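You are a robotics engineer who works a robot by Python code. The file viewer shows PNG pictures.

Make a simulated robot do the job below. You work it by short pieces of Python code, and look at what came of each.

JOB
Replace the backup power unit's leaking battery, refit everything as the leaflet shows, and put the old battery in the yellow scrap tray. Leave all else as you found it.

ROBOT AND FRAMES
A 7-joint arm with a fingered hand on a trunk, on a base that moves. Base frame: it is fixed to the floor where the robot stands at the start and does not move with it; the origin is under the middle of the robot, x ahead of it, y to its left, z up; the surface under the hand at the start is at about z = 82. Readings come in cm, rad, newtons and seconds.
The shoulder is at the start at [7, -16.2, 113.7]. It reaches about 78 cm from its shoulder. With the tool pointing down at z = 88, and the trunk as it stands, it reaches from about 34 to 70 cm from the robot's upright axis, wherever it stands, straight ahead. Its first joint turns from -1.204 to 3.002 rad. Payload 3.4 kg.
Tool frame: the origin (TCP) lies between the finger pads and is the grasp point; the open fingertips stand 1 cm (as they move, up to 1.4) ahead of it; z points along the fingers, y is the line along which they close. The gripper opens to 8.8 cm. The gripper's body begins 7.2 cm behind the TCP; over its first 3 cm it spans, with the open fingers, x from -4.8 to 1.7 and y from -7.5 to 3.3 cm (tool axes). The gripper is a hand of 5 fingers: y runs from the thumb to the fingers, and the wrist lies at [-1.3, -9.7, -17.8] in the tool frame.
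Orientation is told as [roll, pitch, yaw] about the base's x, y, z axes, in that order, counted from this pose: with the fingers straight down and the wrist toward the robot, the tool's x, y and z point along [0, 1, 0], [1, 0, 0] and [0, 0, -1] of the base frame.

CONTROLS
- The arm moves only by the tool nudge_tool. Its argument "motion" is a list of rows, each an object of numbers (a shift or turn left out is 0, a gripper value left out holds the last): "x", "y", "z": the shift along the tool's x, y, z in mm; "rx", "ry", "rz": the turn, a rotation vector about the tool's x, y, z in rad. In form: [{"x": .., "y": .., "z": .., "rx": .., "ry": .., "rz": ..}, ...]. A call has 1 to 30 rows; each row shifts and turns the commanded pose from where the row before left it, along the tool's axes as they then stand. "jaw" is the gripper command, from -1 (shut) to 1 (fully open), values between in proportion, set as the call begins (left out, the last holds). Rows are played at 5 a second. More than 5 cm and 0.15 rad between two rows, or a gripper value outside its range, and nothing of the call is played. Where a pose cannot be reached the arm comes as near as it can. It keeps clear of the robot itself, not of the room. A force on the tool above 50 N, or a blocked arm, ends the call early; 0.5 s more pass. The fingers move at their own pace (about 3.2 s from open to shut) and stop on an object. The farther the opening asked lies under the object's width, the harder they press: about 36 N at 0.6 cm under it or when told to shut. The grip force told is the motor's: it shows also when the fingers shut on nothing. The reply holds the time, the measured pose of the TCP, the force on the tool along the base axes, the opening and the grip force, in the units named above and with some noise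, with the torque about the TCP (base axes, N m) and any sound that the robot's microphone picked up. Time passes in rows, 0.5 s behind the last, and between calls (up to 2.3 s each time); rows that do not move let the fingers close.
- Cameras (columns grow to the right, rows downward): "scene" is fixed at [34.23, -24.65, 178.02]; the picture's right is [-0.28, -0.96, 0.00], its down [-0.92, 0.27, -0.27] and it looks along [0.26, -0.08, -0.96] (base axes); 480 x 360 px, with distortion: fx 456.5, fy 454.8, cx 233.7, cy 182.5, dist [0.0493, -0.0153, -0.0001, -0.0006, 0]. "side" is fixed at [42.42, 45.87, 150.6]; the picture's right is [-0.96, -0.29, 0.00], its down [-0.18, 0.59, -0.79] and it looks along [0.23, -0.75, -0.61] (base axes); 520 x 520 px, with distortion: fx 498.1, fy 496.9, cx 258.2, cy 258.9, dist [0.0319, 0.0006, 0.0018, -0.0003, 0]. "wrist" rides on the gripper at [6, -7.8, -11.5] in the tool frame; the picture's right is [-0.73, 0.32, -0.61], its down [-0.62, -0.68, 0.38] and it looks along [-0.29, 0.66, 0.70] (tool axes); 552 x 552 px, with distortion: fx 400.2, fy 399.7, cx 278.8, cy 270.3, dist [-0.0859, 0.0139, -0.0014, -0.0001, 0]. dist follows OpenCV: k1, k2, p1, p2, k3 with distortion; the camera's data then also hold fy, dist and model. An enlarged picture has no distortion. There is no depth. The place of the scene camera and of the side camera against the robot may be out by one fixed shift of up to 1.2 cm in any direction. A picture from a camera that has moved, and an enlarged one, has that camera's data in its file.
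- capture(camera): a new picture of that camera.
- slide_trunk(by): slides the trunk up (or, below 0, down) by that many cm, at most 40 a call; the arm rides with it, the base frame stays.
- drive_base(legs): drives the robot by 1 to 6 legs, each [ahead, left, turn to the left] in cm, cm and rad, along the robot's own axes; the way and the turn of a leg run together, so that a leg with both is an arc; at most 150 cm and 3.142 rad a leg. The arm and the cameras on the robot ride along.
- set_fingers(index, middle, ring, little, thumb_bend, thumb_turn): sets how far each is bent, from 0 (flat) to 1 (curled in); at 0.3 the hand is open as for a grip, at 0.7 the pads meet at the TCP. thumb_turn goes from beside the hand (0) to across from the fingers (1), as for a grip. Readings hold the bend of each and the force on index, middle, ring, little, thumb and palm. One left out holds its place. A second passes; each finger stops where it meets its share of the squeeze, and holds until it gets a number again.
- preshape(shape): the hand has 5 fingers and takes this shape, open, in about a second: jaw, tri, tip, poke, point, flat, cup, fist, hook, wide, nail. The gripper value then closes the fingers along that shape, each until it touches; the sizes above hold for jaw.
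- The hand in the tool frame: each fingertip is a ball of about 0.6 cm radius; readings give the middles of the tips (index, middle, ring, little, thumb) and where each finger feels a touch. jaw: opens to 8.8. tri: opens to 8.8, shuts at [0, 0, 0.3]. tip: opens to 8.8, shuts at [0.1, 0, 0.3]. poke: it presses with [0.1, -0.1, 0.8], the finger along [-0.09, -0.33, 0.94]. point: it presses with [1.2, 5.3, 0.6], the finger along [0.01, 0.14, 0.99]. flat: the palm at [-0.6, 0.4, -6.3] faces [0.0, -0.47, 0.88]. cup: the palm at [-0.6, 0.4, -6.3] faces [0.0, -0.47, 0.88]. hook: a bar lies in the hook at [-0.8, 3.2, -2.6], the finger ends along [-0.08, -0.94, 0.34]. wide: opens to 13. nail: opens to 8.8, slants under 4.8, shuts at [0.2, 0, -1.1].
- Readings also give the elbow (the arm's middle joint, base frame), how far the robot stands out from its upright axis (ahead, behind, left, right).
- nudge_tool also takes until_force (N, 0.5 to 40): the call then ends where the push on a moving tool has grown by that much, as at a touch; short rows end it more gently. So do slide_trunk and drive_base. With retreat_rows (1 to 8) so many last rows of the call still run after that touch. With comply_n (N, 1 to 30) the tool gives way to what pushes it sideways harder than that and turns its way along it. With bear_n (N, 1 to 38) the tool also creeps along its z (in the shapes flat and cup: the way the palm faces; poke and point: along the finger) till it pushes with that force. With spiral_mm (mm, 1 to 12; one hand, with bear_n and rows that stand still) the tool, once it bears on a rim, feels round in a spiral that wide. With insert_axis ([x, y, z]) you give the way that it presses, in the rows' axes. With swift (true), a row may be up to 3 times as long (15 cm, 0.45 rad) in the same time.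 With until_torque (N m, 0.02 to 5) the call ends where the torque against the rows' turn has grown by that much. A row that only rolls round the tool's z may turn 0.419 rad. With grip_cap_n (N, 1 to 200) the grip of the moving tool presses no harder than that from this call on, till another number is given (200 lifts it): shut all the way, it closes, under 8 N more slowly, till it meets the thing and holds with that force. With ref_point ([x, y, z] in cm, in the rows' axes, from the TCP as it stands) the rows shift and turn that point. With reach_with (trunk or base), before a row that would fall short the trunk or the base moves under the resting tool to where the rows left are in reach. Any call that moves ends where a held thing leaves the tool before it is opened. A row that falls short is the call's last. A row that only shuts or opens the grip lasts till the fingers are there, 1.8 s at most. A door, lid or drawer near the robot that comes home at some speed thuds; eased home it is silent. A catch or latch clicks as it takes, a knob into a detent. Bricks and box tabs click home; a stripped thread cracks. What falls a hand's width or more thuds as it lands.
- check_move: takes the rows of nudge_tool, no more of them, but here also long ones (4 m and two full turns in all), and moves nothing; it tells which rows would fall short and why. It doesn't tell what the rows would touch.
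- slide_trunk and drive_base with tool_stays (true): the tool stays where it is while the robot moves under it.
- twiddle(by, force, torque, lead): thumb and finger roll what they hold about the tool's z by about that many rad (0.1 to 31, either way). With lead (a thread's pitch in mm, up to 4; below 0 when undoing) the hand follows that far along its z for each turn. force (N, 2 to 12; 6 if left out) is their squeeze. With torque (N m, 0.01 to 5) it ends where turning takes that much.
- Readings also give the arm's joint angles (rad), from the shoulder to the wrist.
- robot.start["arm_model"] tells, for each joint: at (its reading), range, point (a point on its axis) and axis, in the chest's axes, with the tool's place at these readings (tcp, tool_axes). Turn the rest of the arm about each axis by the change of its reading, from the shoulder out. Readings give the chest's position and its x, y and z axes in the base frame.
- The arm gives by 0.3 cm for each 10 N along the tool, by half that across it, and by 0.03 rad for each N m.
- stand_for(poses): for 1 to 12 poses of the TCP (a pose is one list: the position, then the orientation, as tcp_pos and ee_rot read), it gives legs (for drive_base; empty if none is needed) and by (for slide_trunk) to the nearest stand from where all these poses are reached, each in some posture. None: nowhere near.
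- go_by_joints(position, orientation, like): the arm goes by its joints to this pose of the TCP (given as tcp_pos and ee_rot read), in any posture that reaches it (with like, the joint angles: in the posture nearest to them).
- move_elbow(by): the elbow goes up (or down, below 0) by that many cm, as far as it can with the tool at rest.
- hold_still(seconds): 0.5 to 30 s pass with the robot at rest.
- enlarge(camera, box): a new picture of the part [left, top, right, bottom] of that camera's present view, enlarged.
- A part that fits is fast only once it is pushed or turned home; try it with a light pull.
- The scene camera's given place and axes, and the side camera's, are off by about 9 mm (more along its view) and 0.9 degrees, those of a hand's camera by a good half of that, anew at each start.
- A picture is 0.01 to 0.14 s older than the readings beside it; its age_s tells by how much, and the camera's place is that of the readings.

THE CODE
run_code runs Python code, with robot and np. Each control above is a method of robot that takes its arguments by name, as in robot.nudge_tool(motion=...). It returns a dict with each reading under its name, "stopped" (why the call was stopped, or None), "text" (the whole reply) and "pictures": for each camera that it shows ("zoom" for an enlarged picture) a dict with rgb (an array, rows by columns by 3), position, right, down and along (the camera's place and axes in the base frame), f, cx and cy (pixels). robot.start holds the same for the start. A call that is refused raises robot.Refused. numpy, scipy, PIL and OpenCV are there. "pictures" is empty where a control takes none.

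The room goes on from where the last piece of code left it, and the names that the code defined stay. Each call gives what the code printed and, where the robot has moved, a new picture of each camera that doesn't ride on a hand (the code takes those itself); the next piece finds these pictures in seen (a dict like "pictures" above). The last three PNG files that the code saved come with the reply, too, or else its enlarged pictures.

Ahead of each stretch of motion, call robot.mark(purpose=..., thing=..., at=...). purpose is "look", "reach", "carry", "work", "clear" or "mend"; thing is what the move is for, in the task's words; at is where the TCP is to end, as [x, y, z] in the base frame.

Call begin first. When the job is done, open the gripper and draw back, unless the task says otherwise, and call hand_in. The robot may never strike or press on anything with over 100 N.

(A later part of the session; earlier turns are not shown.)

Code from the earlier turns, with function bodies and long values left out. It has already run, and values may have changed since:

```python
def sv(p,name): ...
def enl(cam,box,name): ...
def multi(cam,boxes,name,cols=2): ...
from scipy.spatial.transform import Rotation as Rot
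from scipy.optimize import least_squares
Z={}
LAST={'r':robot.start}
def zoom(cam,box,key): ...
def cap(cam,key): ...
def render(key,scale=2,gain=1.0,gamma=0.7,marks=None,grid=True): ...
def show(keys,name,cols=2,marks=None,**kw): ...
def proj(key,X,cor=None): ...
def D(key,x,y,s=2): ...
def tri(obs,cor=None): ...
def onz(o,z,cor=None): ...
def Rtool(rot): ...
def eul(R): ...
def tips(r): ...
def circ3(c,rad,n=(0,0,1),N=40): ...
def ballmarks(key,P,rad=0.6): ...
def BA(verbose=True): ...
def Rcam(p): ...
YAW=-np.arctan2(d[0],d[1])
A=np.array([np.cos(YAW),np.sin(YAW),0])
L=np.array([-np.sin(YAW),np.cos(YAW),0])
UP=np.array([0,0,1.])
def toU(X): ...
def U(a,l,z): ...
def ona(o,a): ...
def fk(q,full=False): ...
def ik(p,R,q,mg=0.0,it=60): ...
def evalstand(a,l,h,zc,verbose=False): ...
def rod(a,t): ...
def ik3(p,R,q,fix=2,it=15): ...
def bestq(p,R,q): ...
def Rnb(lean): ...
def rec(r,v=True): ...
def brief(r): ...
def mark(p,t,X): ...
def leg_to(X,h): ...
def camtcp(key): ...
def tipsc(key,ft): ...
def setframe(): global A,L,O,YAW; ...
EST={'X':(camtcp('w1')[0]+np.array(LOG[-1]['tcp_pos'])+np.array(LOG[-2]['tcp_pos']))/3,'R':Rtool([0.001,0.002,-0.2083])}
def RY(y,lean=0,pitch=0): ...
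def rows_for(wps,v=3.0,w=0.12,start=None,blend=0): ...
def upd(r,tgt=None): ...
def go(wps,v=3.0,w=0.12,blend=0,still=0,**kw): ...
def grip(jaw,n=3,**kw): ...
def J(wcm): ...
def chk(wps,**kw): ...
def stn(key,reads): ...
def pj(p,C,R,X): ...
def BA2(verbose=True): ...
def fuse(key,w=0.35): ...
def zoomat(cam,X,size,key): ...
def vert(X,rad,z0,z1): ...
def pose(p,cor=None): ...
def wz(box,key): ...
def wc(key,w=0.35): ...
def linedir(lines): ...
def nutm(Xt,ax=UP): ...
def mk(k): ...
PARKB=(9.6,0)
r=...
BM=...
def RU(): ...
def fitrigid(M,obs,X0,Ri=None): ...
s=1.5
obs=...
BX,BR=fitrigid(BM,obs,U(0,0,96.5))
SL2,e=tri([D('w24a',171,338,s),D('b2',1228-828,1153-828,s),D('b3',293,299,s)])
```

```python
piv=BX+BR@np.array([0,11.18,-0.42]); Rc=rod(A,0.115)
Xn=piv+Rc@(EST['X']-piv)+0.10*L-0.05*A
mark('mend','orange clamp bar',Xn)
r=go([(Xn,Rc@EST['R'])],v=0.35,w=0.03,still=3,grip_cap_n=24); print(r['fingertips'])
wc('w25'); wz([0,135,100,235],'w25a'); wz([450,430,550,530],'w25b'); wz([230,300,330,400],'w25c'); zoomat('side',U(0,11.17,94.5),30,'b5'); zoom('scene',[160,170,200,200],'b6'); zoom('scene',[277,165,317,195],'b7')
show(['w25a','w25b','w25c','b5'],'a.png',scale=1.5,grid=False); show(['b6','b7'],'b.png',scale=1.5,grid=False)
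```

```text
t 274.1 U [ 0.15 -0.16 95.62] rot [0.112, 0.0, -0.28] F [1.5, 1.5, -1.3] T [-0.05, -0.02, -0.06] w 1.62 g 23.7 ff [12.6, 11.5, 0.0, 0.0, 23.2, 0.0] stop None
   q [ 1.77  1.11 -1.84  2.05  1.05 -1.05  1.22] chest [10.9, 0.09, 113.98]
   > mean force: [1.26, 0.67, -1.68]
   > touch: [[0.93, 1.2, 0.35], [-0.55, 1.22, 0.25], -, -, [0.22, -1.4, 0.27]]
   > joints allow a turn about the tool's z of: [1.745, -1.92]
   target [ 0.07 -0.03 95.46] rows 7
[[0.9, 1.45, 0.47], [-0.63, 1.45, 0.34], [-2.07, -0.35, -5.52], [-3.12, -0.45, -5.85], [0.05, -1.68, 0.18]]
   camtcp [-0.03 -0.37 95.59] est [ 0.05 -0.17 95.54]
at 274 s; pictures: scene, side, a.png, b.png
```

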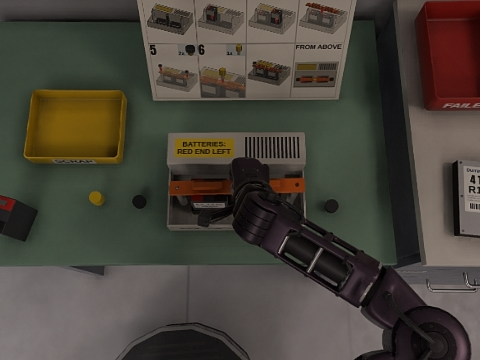

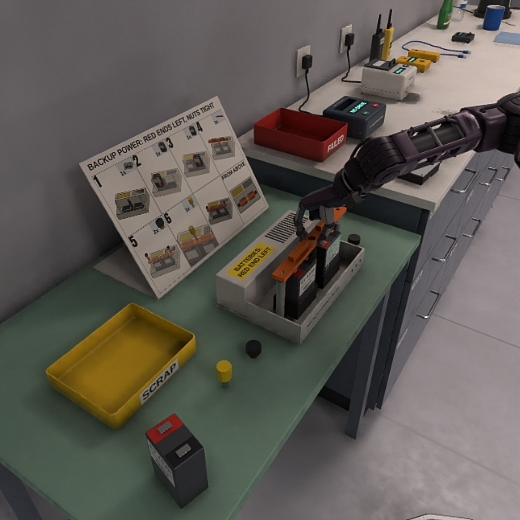

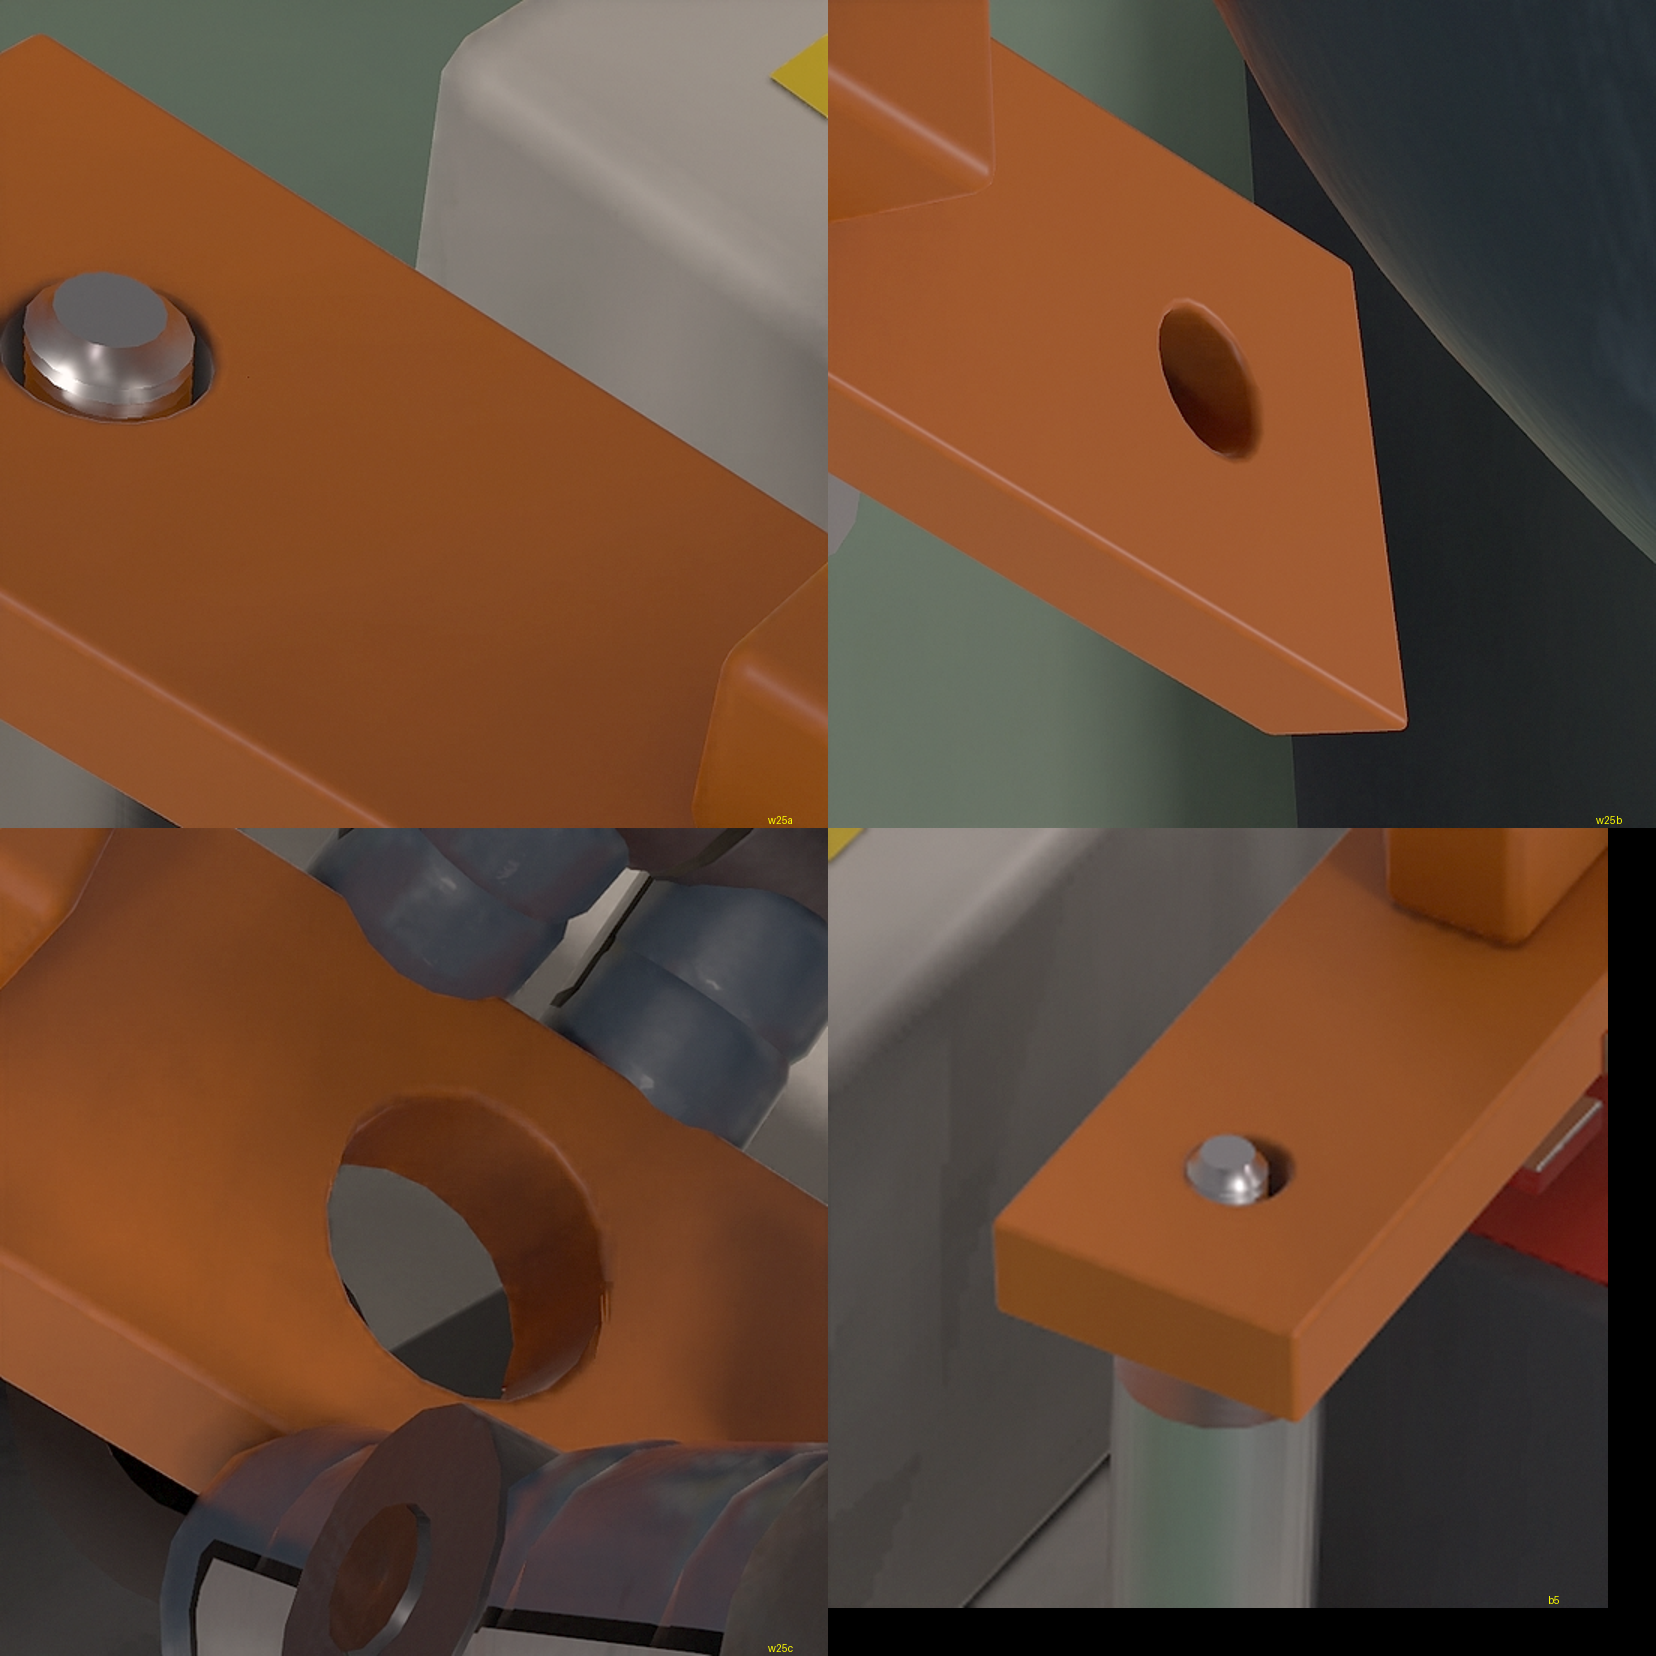

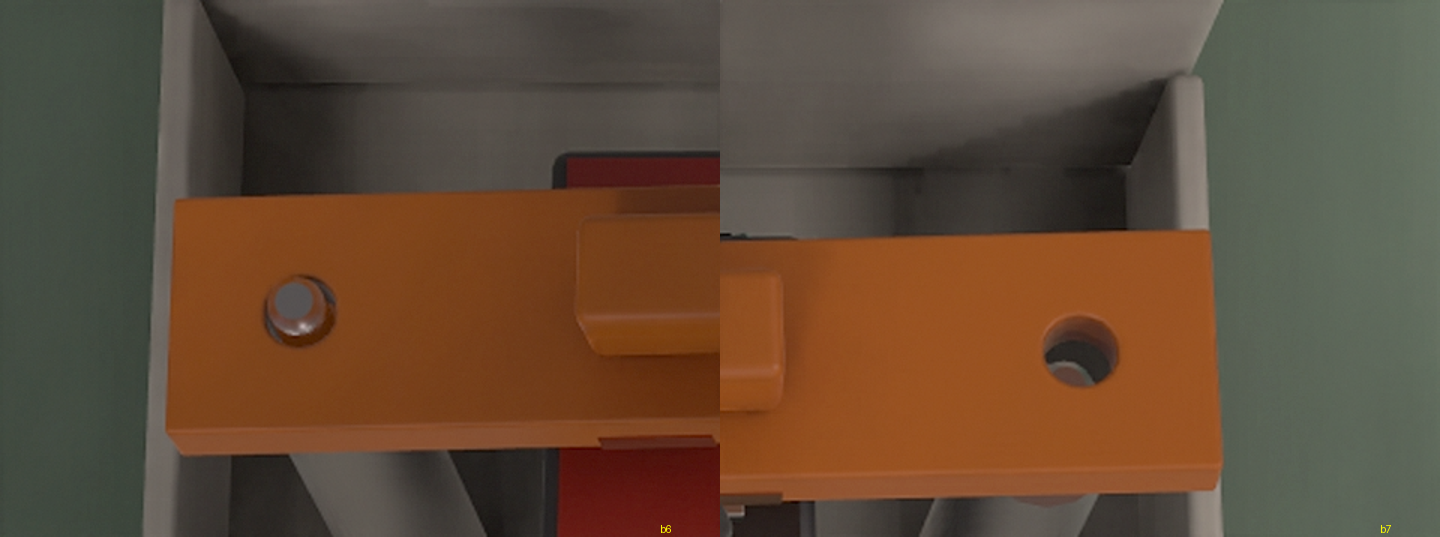

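```python
obs=[('hL',D('w25a',106,355,s)),('BLt',D('w25a',40,33,s)),('hR',D('w25b',1209-828,379,s)),('FRt',D('w25b',1407-828,726,s)),('FRb',D('w25b',1269-828,734,s)),('BRt',D('w25b',1351-828,265,s)),('hC',D('w25c',467,1244-828,s)),
('hL',D('b5',1240-828,1170-828,s)),('FLt',D('b5',1295-828,1337-828,s)),('BLt',D('b5',995-828,1222-828,s)),('FLb',D('b5',1296-828,1422-828,s)),
('FLt',D('b6',166,432,s)),('BLt',D('b6',175,199,s)),('hR',D('b7',1081-720,351,s)),('FRt',D('b7',1221-720,464,s)),('BRt',D('b7',1210-720,230,s))]
BX,BR=fitrigid(BM,obs,U(0,0,95.5))
for n in ('hL','hR'): print(n,toU(BX+BR@BM[n]),toU(BX+BR@(np.array(BM[n])-[0,0,.84])))
tilt=Rot.from_matrix(RU().T@BR).as_rotvec()[0]
X0=EST['X'].copy(); R0_=EST['R'].copy(); dl=0.07*A+0.1*L
r=go([(X0+dl+[0,0,0.1],R0_),(X0+dl+[0,0,1.6],rod(A,-tilt*0.8)@R0_)],v=0.3,until_force=5); print(r['fingertips'])
wc('w26'); zoom('side',[250,180,370,300],'b8'); zoom('scene',[155,120,320,245],'b9')
show('w26','a.png',grid=False); show('b8','b.png',grid=False); show('b9','c.png',grid=False)
```

```text
fit [-0.   -0.04 95.57] rot [-0.052  0.031  0.008] res [0.06 0.03 0.02 0.05 0.05 0.02 0.05 0.02 0.01 0.03 0.02 0.01 0.05 0.03 0.04 0.06]
hL [-0.1   11.13  94.993] [-0.126 11.086 94.155]
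hR [  0.091 -11.2    96.148] [  0.065 -11.243  95.309]
t 275.8 U [ 0.13 -0.21 97.09] rot [0.152, 0.001, -0.278] F [0.0, -0.3, -0.1] T [0.01, -0.01, -0.02] w 1.62 g 23.8 ff [13.0, 10.9, 0.1, 0.0, 23.7, 0.0] stop None
   q [ 1.79  1.13 -1.82  2.04  1.12 -1.04  1.18] chest [10.88, 0.09, 113.98]
   > touch: [[0.59, 1.16, 0.32], [-0.64, 1.27, 0.32], -, -, [-0.08, -1.45, 0.26]]
   > joints allow a turn about the tool's z of: [1.745, -1.92]
   target [ 0.12 -0.07 97.14] rows 6
[[0.61, 1.51, 0.37], [-0.63, 1.45, 0.34], [-2.07, -0.35, -5.52], [-3.12, -0.45, -5.85], [0.07, -1.68, 0.29]]
   camtcp [ 0.24 -0.15 97.14] est [ 0.16 -0.13 97.13]
at 276 s; pictures: scene, side, a.png, b.png, c.png
```

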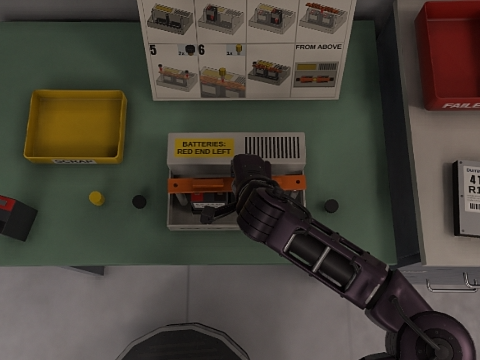

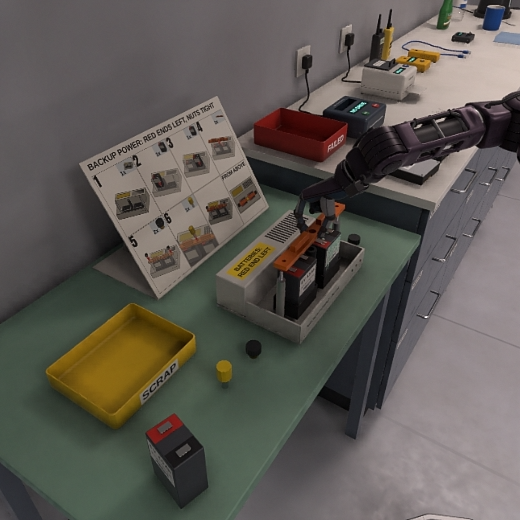

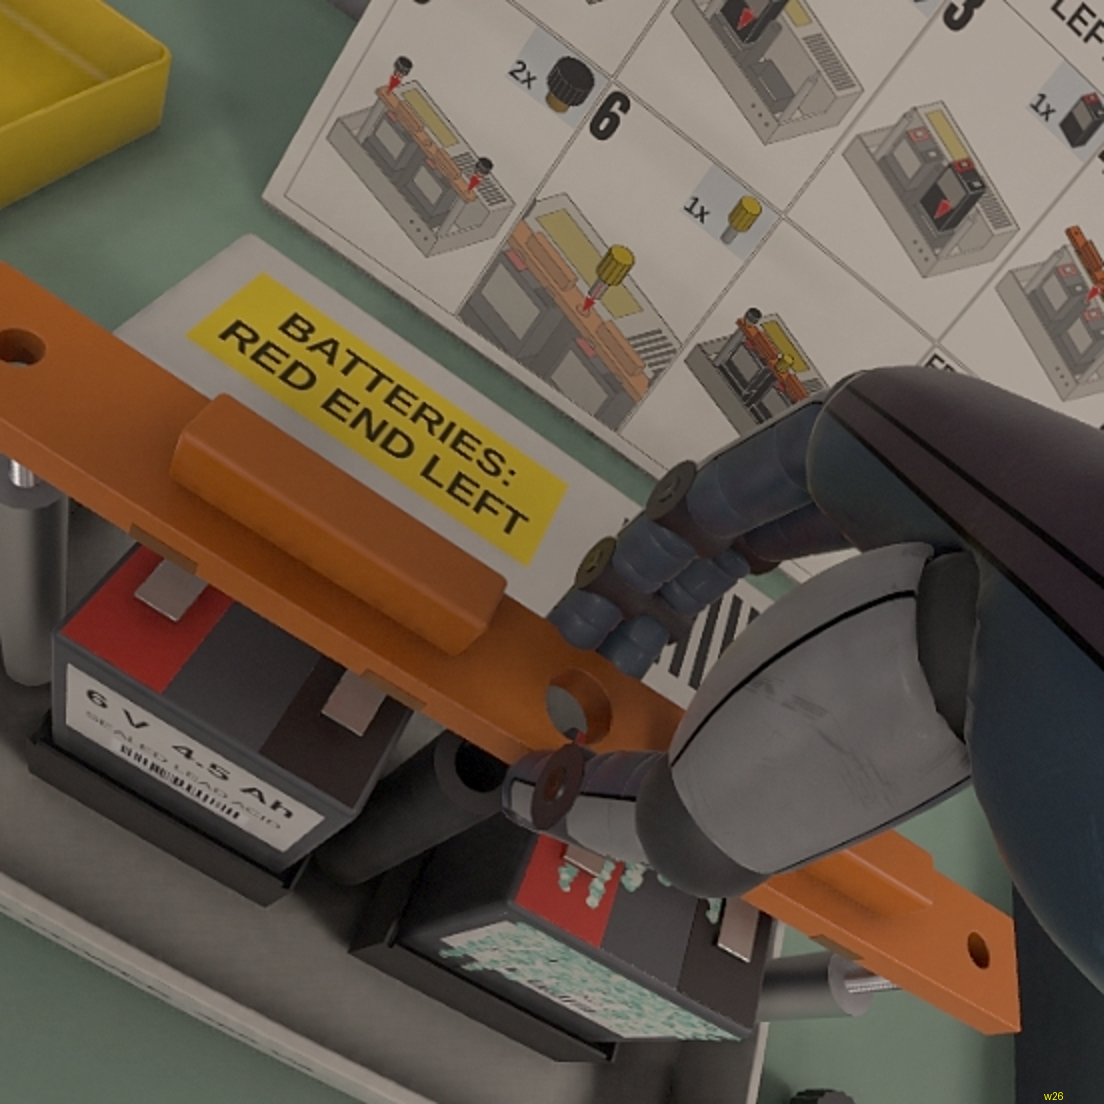

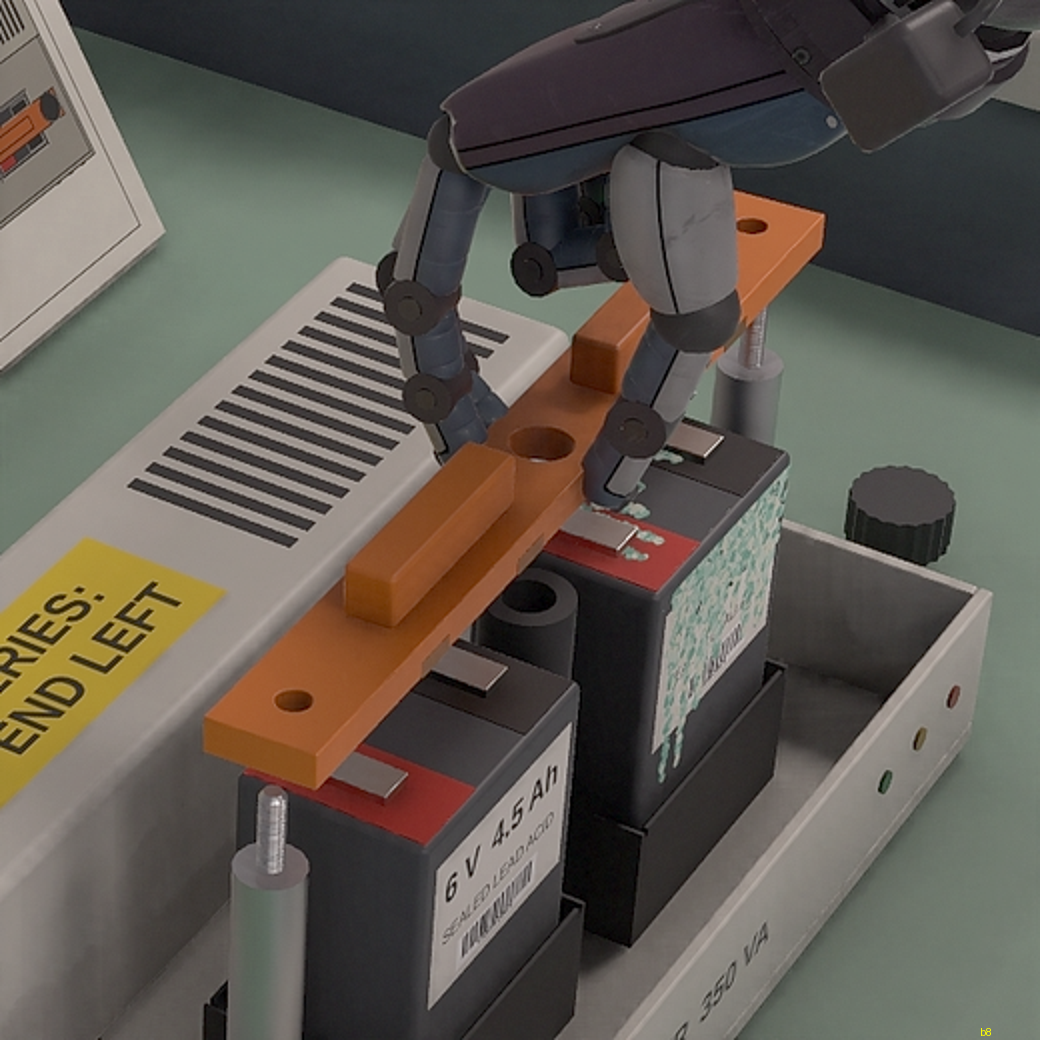

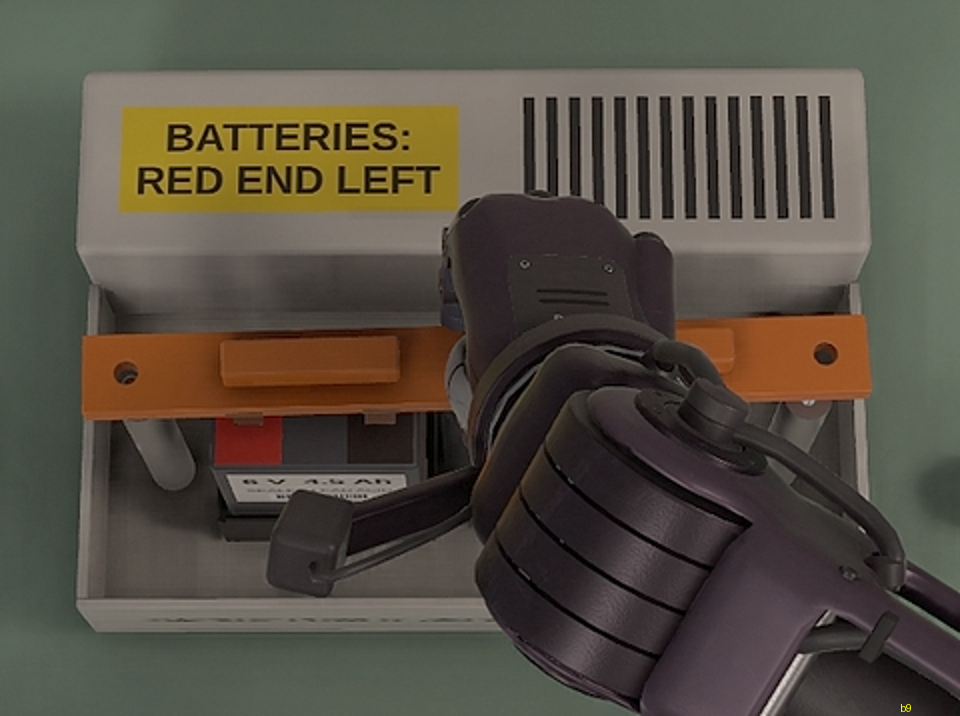

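```python
obs=[('hL',D('w26',19,347)),('hR',D('w26',979,951)),('FRt',D('w26',1021,1031)),('hC',D('w26',578,706)),
('hL',D('b8',293,701)),('hR',D('b8',751,226)),('hC',D('b8',542,444)),('FLt',D('b8',317,754)),('BLt',D('b8',205,716)),('FRt',D('b8',825,214)),
('hL',D('b9',126,373)),('hR',D('b9',826,353))]
BX,BR=fitrigid(BM,obs,U(0,0,97))
def tool_for(OX,OR,TX,TR):
    Rc=TR@OR.T; return TX+Rc@(EST['X']-OX),Rc@EST['R']
PARKB=(9.4,0)
Xa,Ra=tool_for(BX,BR,U(*PARKB,92.5),RU())
mark('carry','orange clamp bar',Xa-[0,0,0.8])
r=go([(EST['X']+3.5*A+[0,0,0.4],Ra),(Xa-1.2*A+[0,0,4.2],Ra),(Xa+[0,0,2],Ra),(Xa,Ra,1.0)],v=2.0,blend=1)
r=go([(EST['X']-[0,0,1.4],)],v=0.1,until_force=2.5)
wc('w27'); zoom('side',[215,190,335,310],'b10')
show('w27','a.png',grid=False); show('b10','b.png',grid=False)
```

```text
fit [ 0.07 -0.13 97.17] rot [0.034 0.033 0.034] res [0.01 0.04 0.04 0.07 0.02 0.02 0.01 0.03 0.02 0.04 0.02 0.09]
t 278.2 U [ 9.4   0.01 92.62] rot [0.122, -0.033, -0.314] F [0.8, -0.4, -1.5] T [0.03, -0.01, 0.01] w 1.69 g 24.5 ff [13.2, 11.0, 0.0, 0.1, 24.2, 0.0] stop None
   q [ 1.65  0.9  -1.83  1.62  1.07 -0.87  1.1 ] chest [10.91, 0.09, 113.95]
   > touch: [[0.59, 1.21, 0.38], [-0.86, 1.23, 0.34], -, -, [0.12, -1.35, 0.31]]
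   > joints allow a turn about the tool's z of: [1.571, -1.571]
   target [ 9.49 -0.01 92.46] rows 9
t 280.9 U [ 9.42  0.13 91.65] rot [0.122, -0.033, -0.314] F [0.4, -0.4, 0.4] T [-0.03, 0.01, -0.01] w 1.61 g 23.6 ff [11.7, 12.8, 0.0, 0.1, 25.2, 0.1] stop stopped in row 11: the force on the tool changed by as much as was asked; the commanded pose now lies on the row's line, as far along as the tool got
   q [ 1.63  0.89 -1.83  1.62  1.05 -0.86  1.12] chest [10.9, 0.09, 113.94]
   > touch: [[0.6, 1.25, 0.29], [-0.66, 1.28, 0.32], -, -, [-0.01, -1.41, 0.28]]
   > joints allow a turn about the tool's z of: [1.571, -1.571]
   > stopped in row 11: the force on the tool changed by as much as was asked; the commanded pose now lies on the row's line, as far along as the tool got
   target [ 9.47 -0.   91.11] rows 14
   camtcp [ 9.53  0.16 91.61] est [ 9.46  0.14 91.64]
at 281 s; pictures: scene, side, a.png, b.png
```

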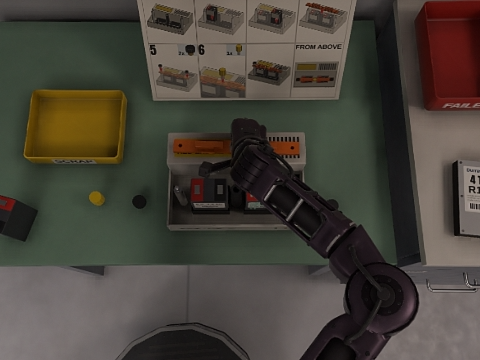

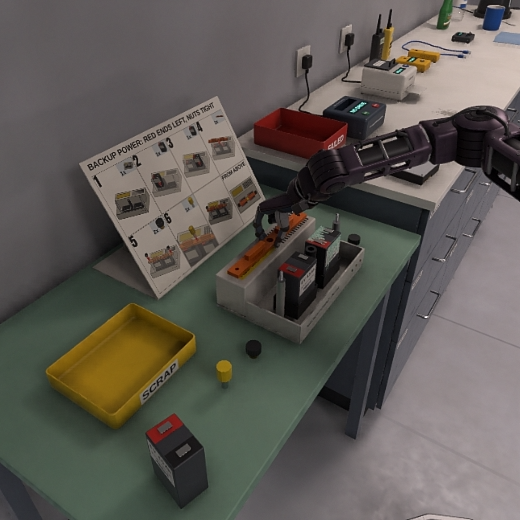

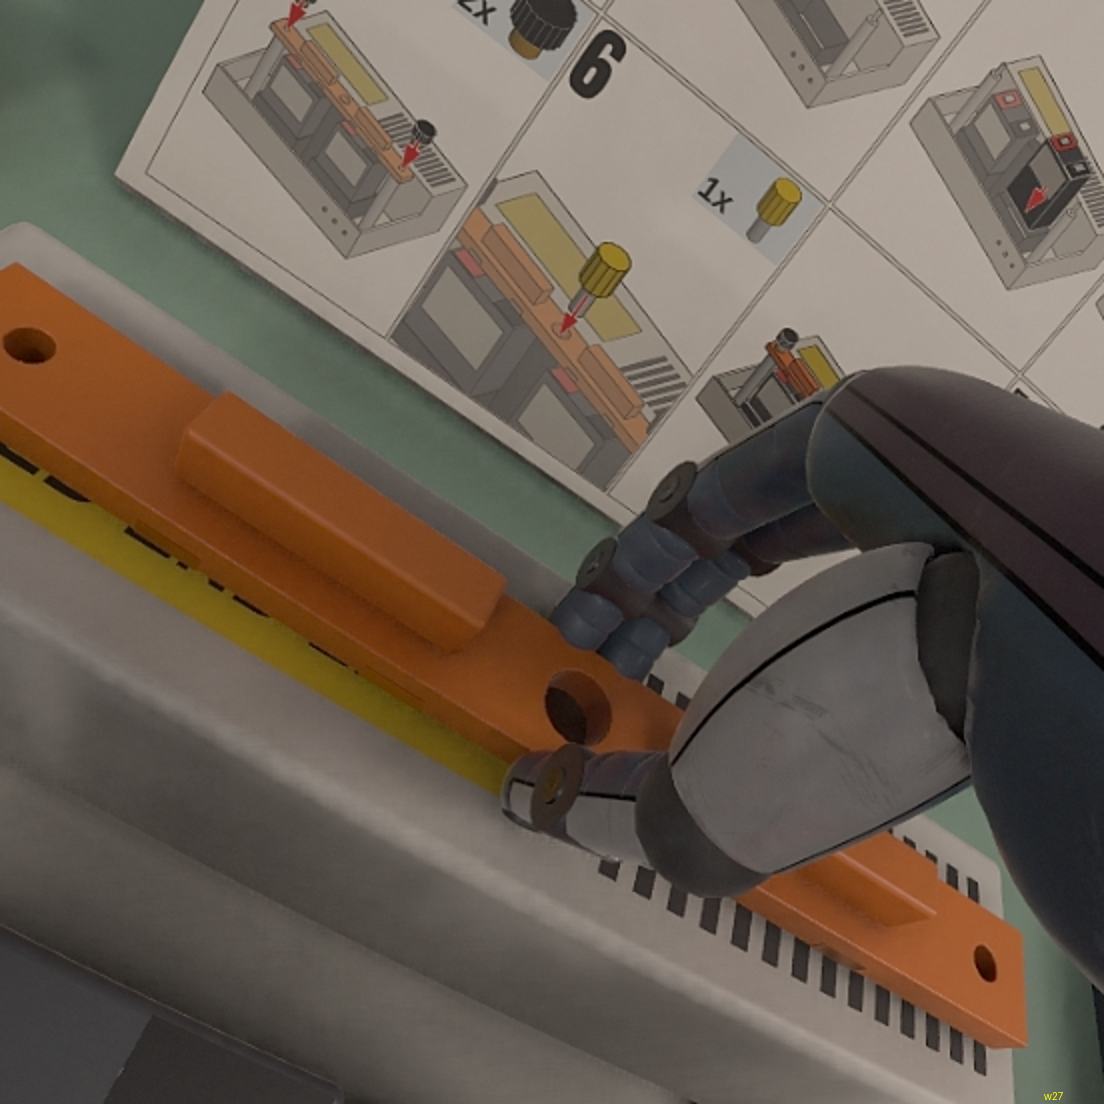

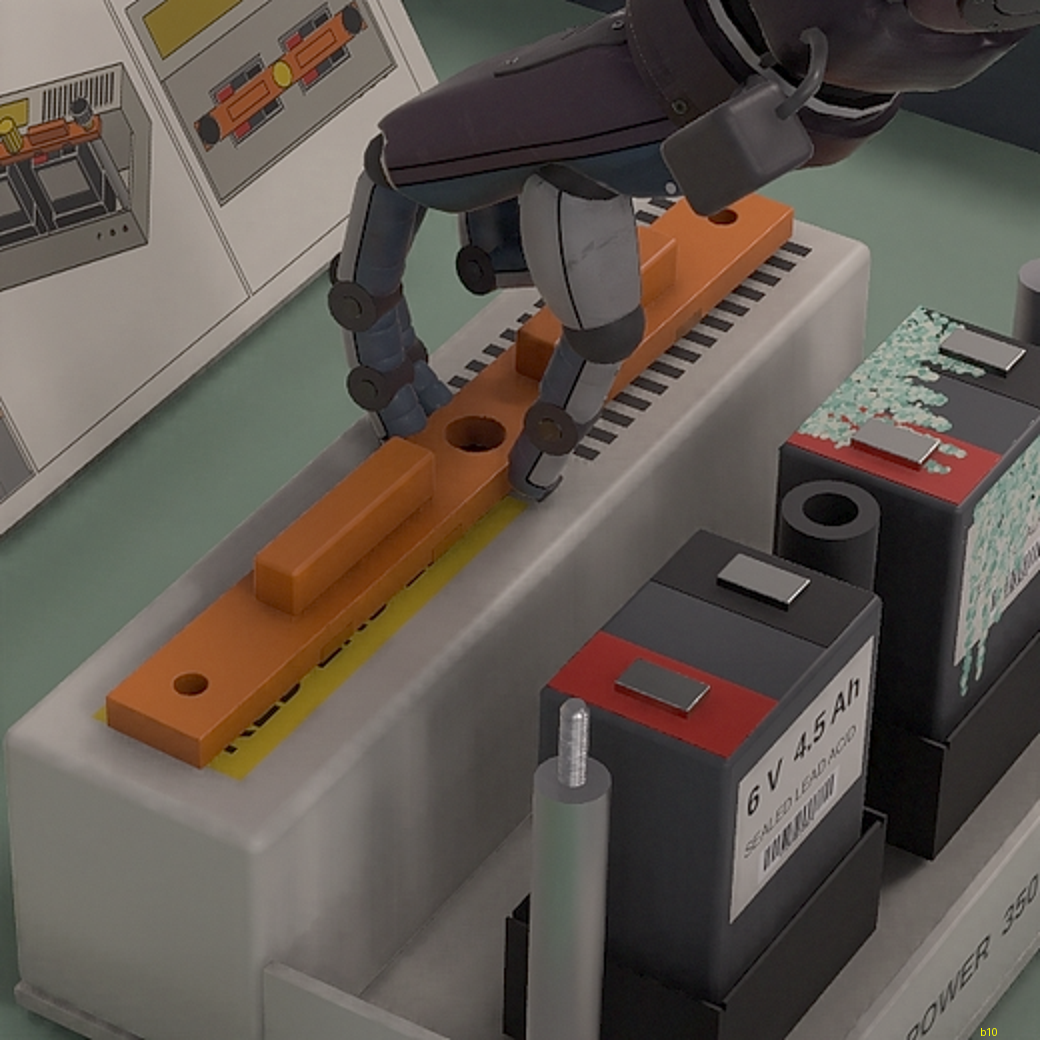

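```python
mark('clear','orange clamp bar',EST['X']+[0,0,4])
r=grip(J(4.0),n=2)
XO=U(0,-4.75,91.2)
mark('reach','leaking battery',XO)
r=go([(EST['X']+[0,0,3],None,1.5),(U(7,-1,97.5),RY(YAW,0.05)),(U(1.5,-4.2,97.8),RY(YAW)),(U(0,-4.75,96.3),RY(YAW))],v=2.5,blend=1)
r=rec(robot.preshape(shape='jaw'),False); upd(r,(EST['X'],EST['R']))
wc('w28'); zoom('scene',[155,120,320,245],'b11'); zoom('side',[210,200,370,360],'b12')
r=go([(XO,RY(YAW))],v=1.0,jaw=J(6.4),until_force=6); print(r['fingertips'])
wc('w29'); zoomat('side',U(0,-5,92),70,'o0')
def mk(k): return ballmarks(k,(EST['X']+np.array(LAST['r']['fingertips'])@EST['R'].T))
show(['w28','w29'],'a.png',scale=1.5,grid=False); show('o0','b.png',grid=False,marks=mk); show('b11','c.png',grid=False)
```

```text
t 282.4 U [ 9.6   0.1  91.53] rot [0.122, -0.033, -0.314] F [-1.1, 1.0, 0.6] T [0.03, 0.02, -0.04] w 4.05 g 0.1 ff [0.1, 0.0, 0.0, 0.1, 0.5, 0.1] stop None
   q [ 1.63  0.89 -1.83  1.61  1.05 -0.86  1.12] chest [10.89, 0.1, 113.95]
   > mean force: [-0.07, 0.13, 0.1]
   > touch: [-, -, -, -, [-0.54, -2.93, 0.96]]
   > joints allow a turn about the tool's z of: [1.571, -1.571]
   tips [[0.73, 2.6, 0.23], [-0.75, 2.64, 0.34], [-2.11, -0.62, -4.79], [-3.03, -0.67, -5.19], [0.01, -2.69, 0.33]]
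t 284.5 U [ 0.15 -4.94 96.14] rot [-0.004, 0.0, -0.279] F [-0.5, 0.3, -0.6] T [-0.03, 0.01, 0.0] w 4.06 g 0.0 ff [0.0, 0.0, 0.0, 0.0, 0.1, 0.0] stop None
   q [ 1.8   1.18 -1.84  2.02  1.06 -1.11  1.06] chest [10.88, 0.0, 113.84]
   > joints allow a turn about the tool's z of: [1.396, -1.745]
   target [-0.   -4.75 96.3 ] rows 8
   camtcp [ 0.2  -4.96 96.33] est [ 0.12 -4.89 96.26]
t 287.9 U [-0.05 -4.54 91.29] rot [-0.004, 0.002, -0.279] F [-0.2, -0.1, 0.8] T [-0.02, -0.03, -0.02] w 6.59 g 0.1 ff [0.1, 0.1, 0.0, 0.0, 0.0, 0.0] stop None
   q [ 1.67  1.16 -1.87  2.02  0.92 -1.03  1.15] chest [10.9, 0.01, 113.84]
   > joints allow a turn about the tool's z of: [1.571, -1.92]
   target [-0.   -4.75 91.2 ] rows 6
[[0.51, 3.78, 0.38], [-0.9, 3.82, 0.29], [-2.29, 3.74, -0.09], [-3.54, 3.58, -1.12], [0.04, -3.81, 0.28]]
   camtcp [-0.06 -4.69 91.29] est [-0.03 -4.69 91.25]
at 288 s; pictures: scene, side, a.png, b.png, c.png
```

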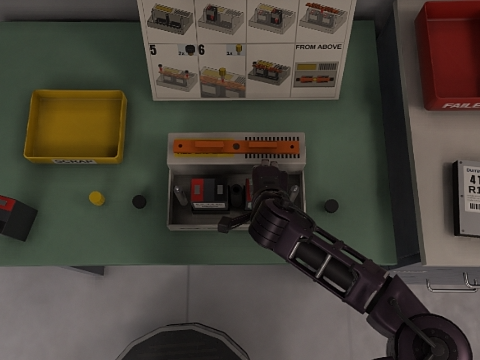

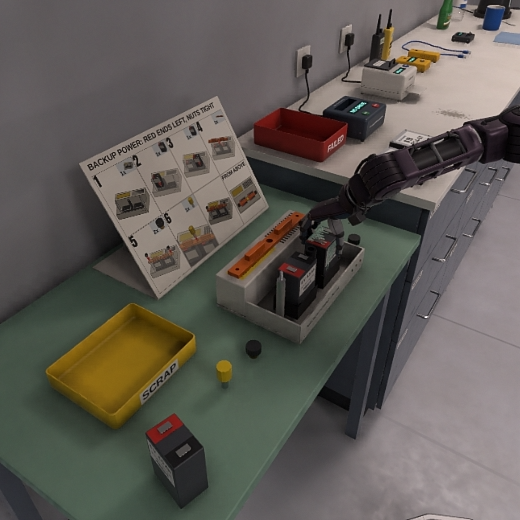

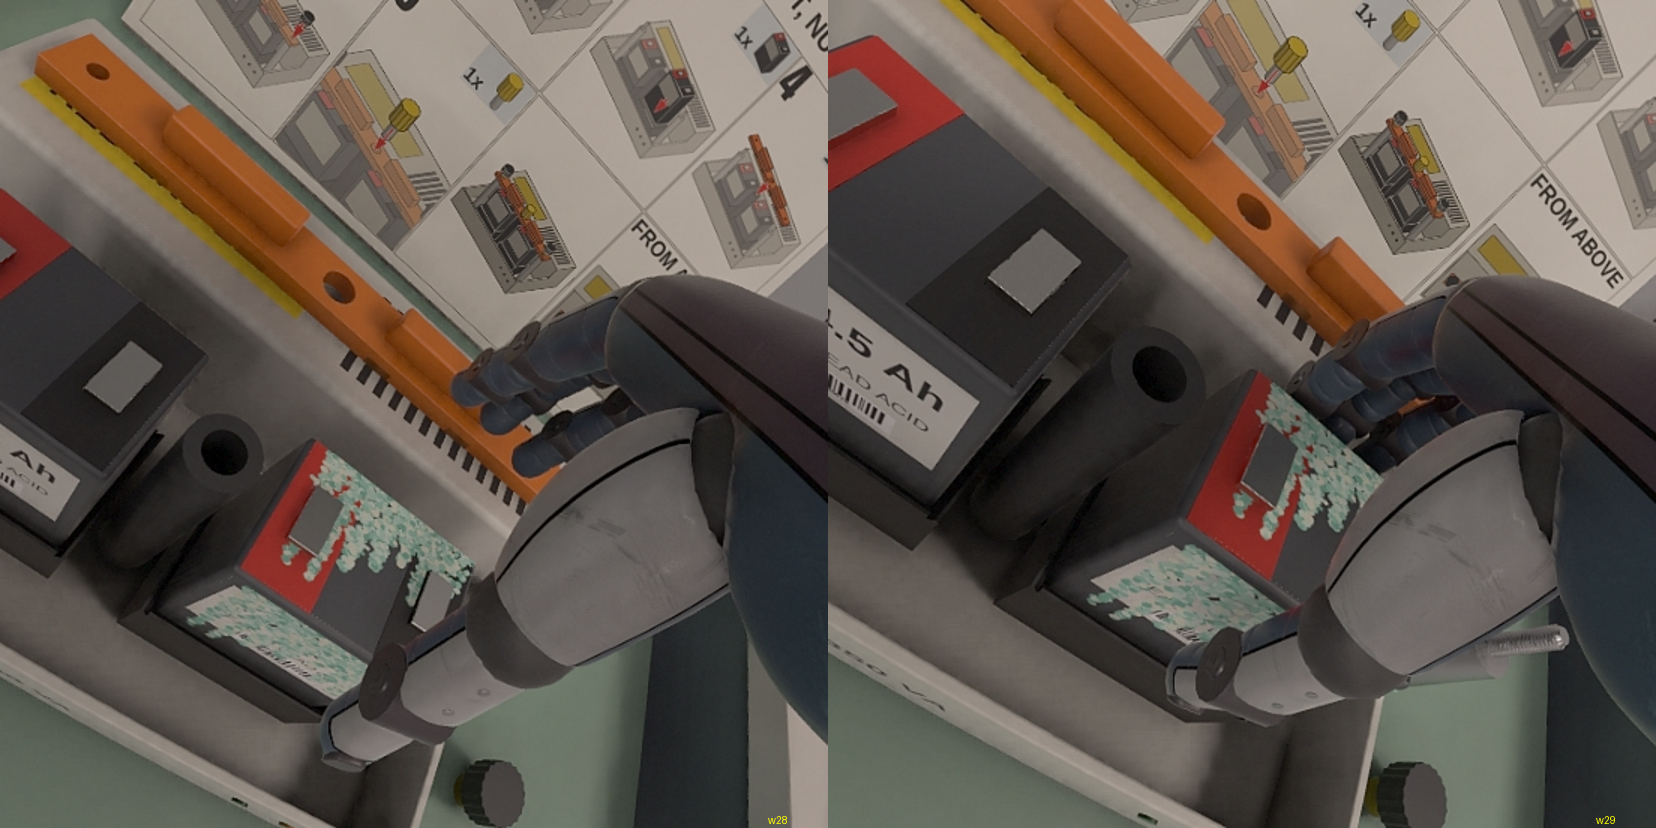

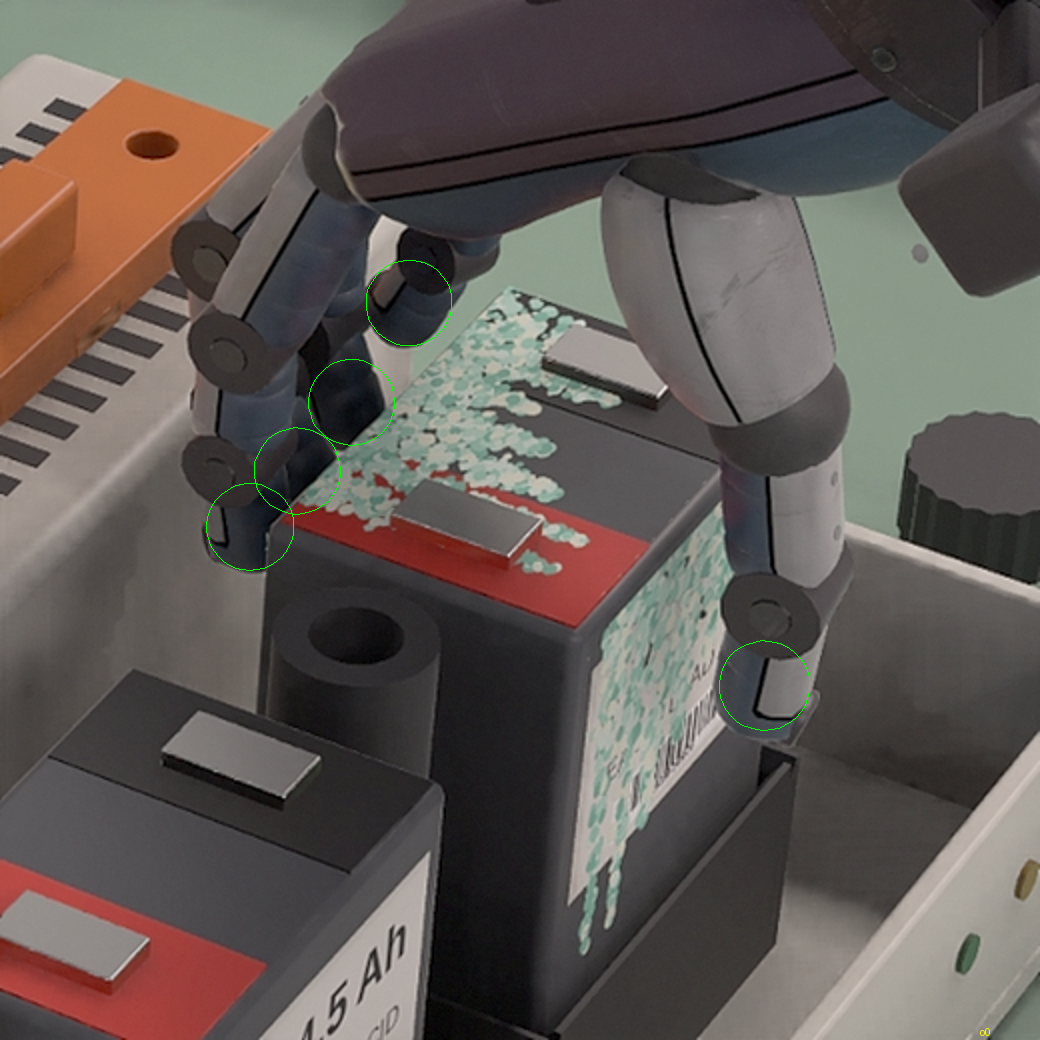

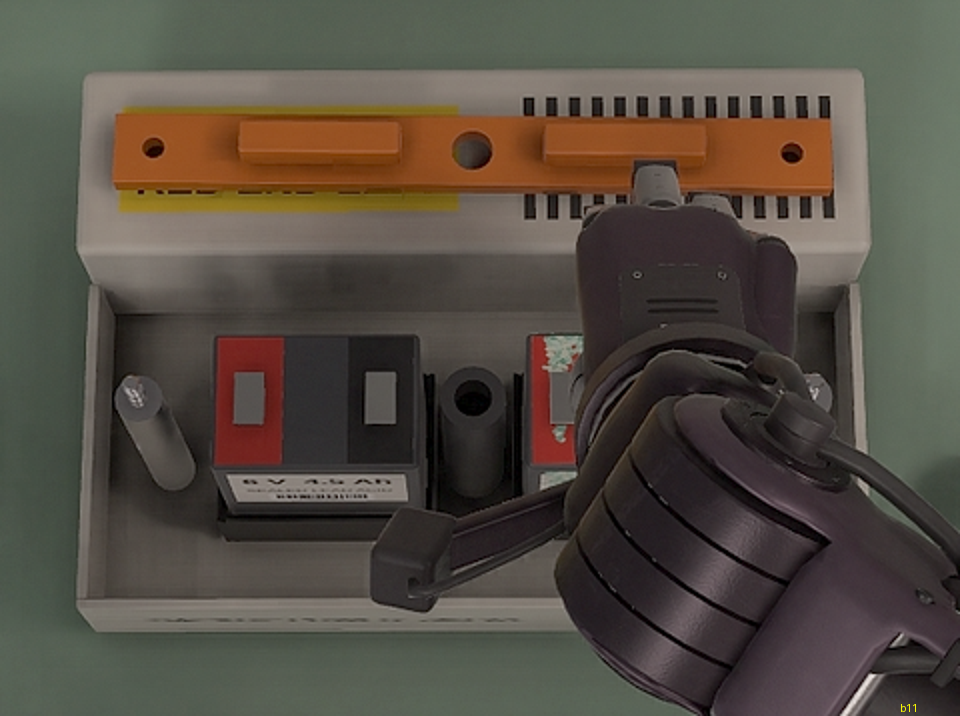

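```python
r=grip(-1,n=5,grip_cap_n=30)
wc('w30'); OLD_TCP=(EST['X'].copy(),EST['R'].copy())
mark('carry','leaking battery',U(16,34,90.5))
if r['grip_force']>15 and np.linalg.norm(r['force'])<10:
    r=go([(EST['X']+[0,0,1],None,0.5),(EST['X']+[0,0,6],None,0.5)],until_force=22,still=3); print(r['fingertips'])
wc('w31'); zoom('side',[260,170,380,290],'o1')
show(['w30','w31'],'a.png',scale=1.5,grid=False); show('o1','b.png',grid=False)
```

```text
t 290.4 U [ 0.05 -4.58 91.1 ] rot [-0.001, 0.003, -0.274] F [1.6, -1.7, -0.7] T [0.02, 0.04, 0.15] w 3.33 g 29.9 ff [16.1, 8.8, 3.7, 3.0, 29.3, 0.1] stop None
   q [ 1.67  1.16 -1.87  2.01  0.92 -1.03  1.14] chest [10.96, -0.13, 113.88]
   > mean force: [1.12, -0.58, 0.01]
   > touch: [[0.52, 2.3, 0.29], [-0.84, 2.35, 0.3], [-2.29, 2.37, 0.06], [-3.6, 2.35, -1.13], [0.03, -2.32, 0.37]]
   > joints allow a turn about the tool's z of: [1.571, -1.92]
   tips [[0.47, 2.58, 0.24], [-0.89, 2.69, 0.29], [-2.32, 2.67, 0.07], [-3.58, 2.61, -1.13], [0.03, -2.76, 0.24]]
   camtcp [-0.   -4.73 91.22] est [-0.   -4.68 91.21]
t 294.4 U [-0.18 -4.62 97.19] rot [0.001, -0.003, -0.279] F [0.1, 0.2, -7.3] T [0.03, -0.04, 0.02] w 3.21 g 29.9 ff [15.7, 7.9, 4.1, 2.1, 30.0, 0.1] stop None
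   q [ 1.84  1.18 -1.84  2.05  1.09 -1.14  1.06] chest [11.02, -0.08, 113.67]
   > mean force: [-0.14, -0.04, -7.59]
   > touch: [[0.36, 2.38, 0.41], [-0.89, 2.16, 0.36], [-2.28, 2.21, -0.06], [-3.51, 2.21, -1.07], [-0.01, -2.32, 0.3]]
   > joints allow a turn about the tool's z of: [1.396, -1.745]
   target [-0.   -4.68 97.21] rows 15
[[0.36, 2.59, 0.49], [-1.02, 2.6, 0.32], [-2.32, 2.67, 0.07], [-3.45, 2.52, -1.05], [-0.04, -2.69, 0.34]]
   camtcp [-0.11 -4.62 97.12] est [-0.08 -4.65 97.17]
at 294 s; pictures: scene, side, a.png, b.png
```

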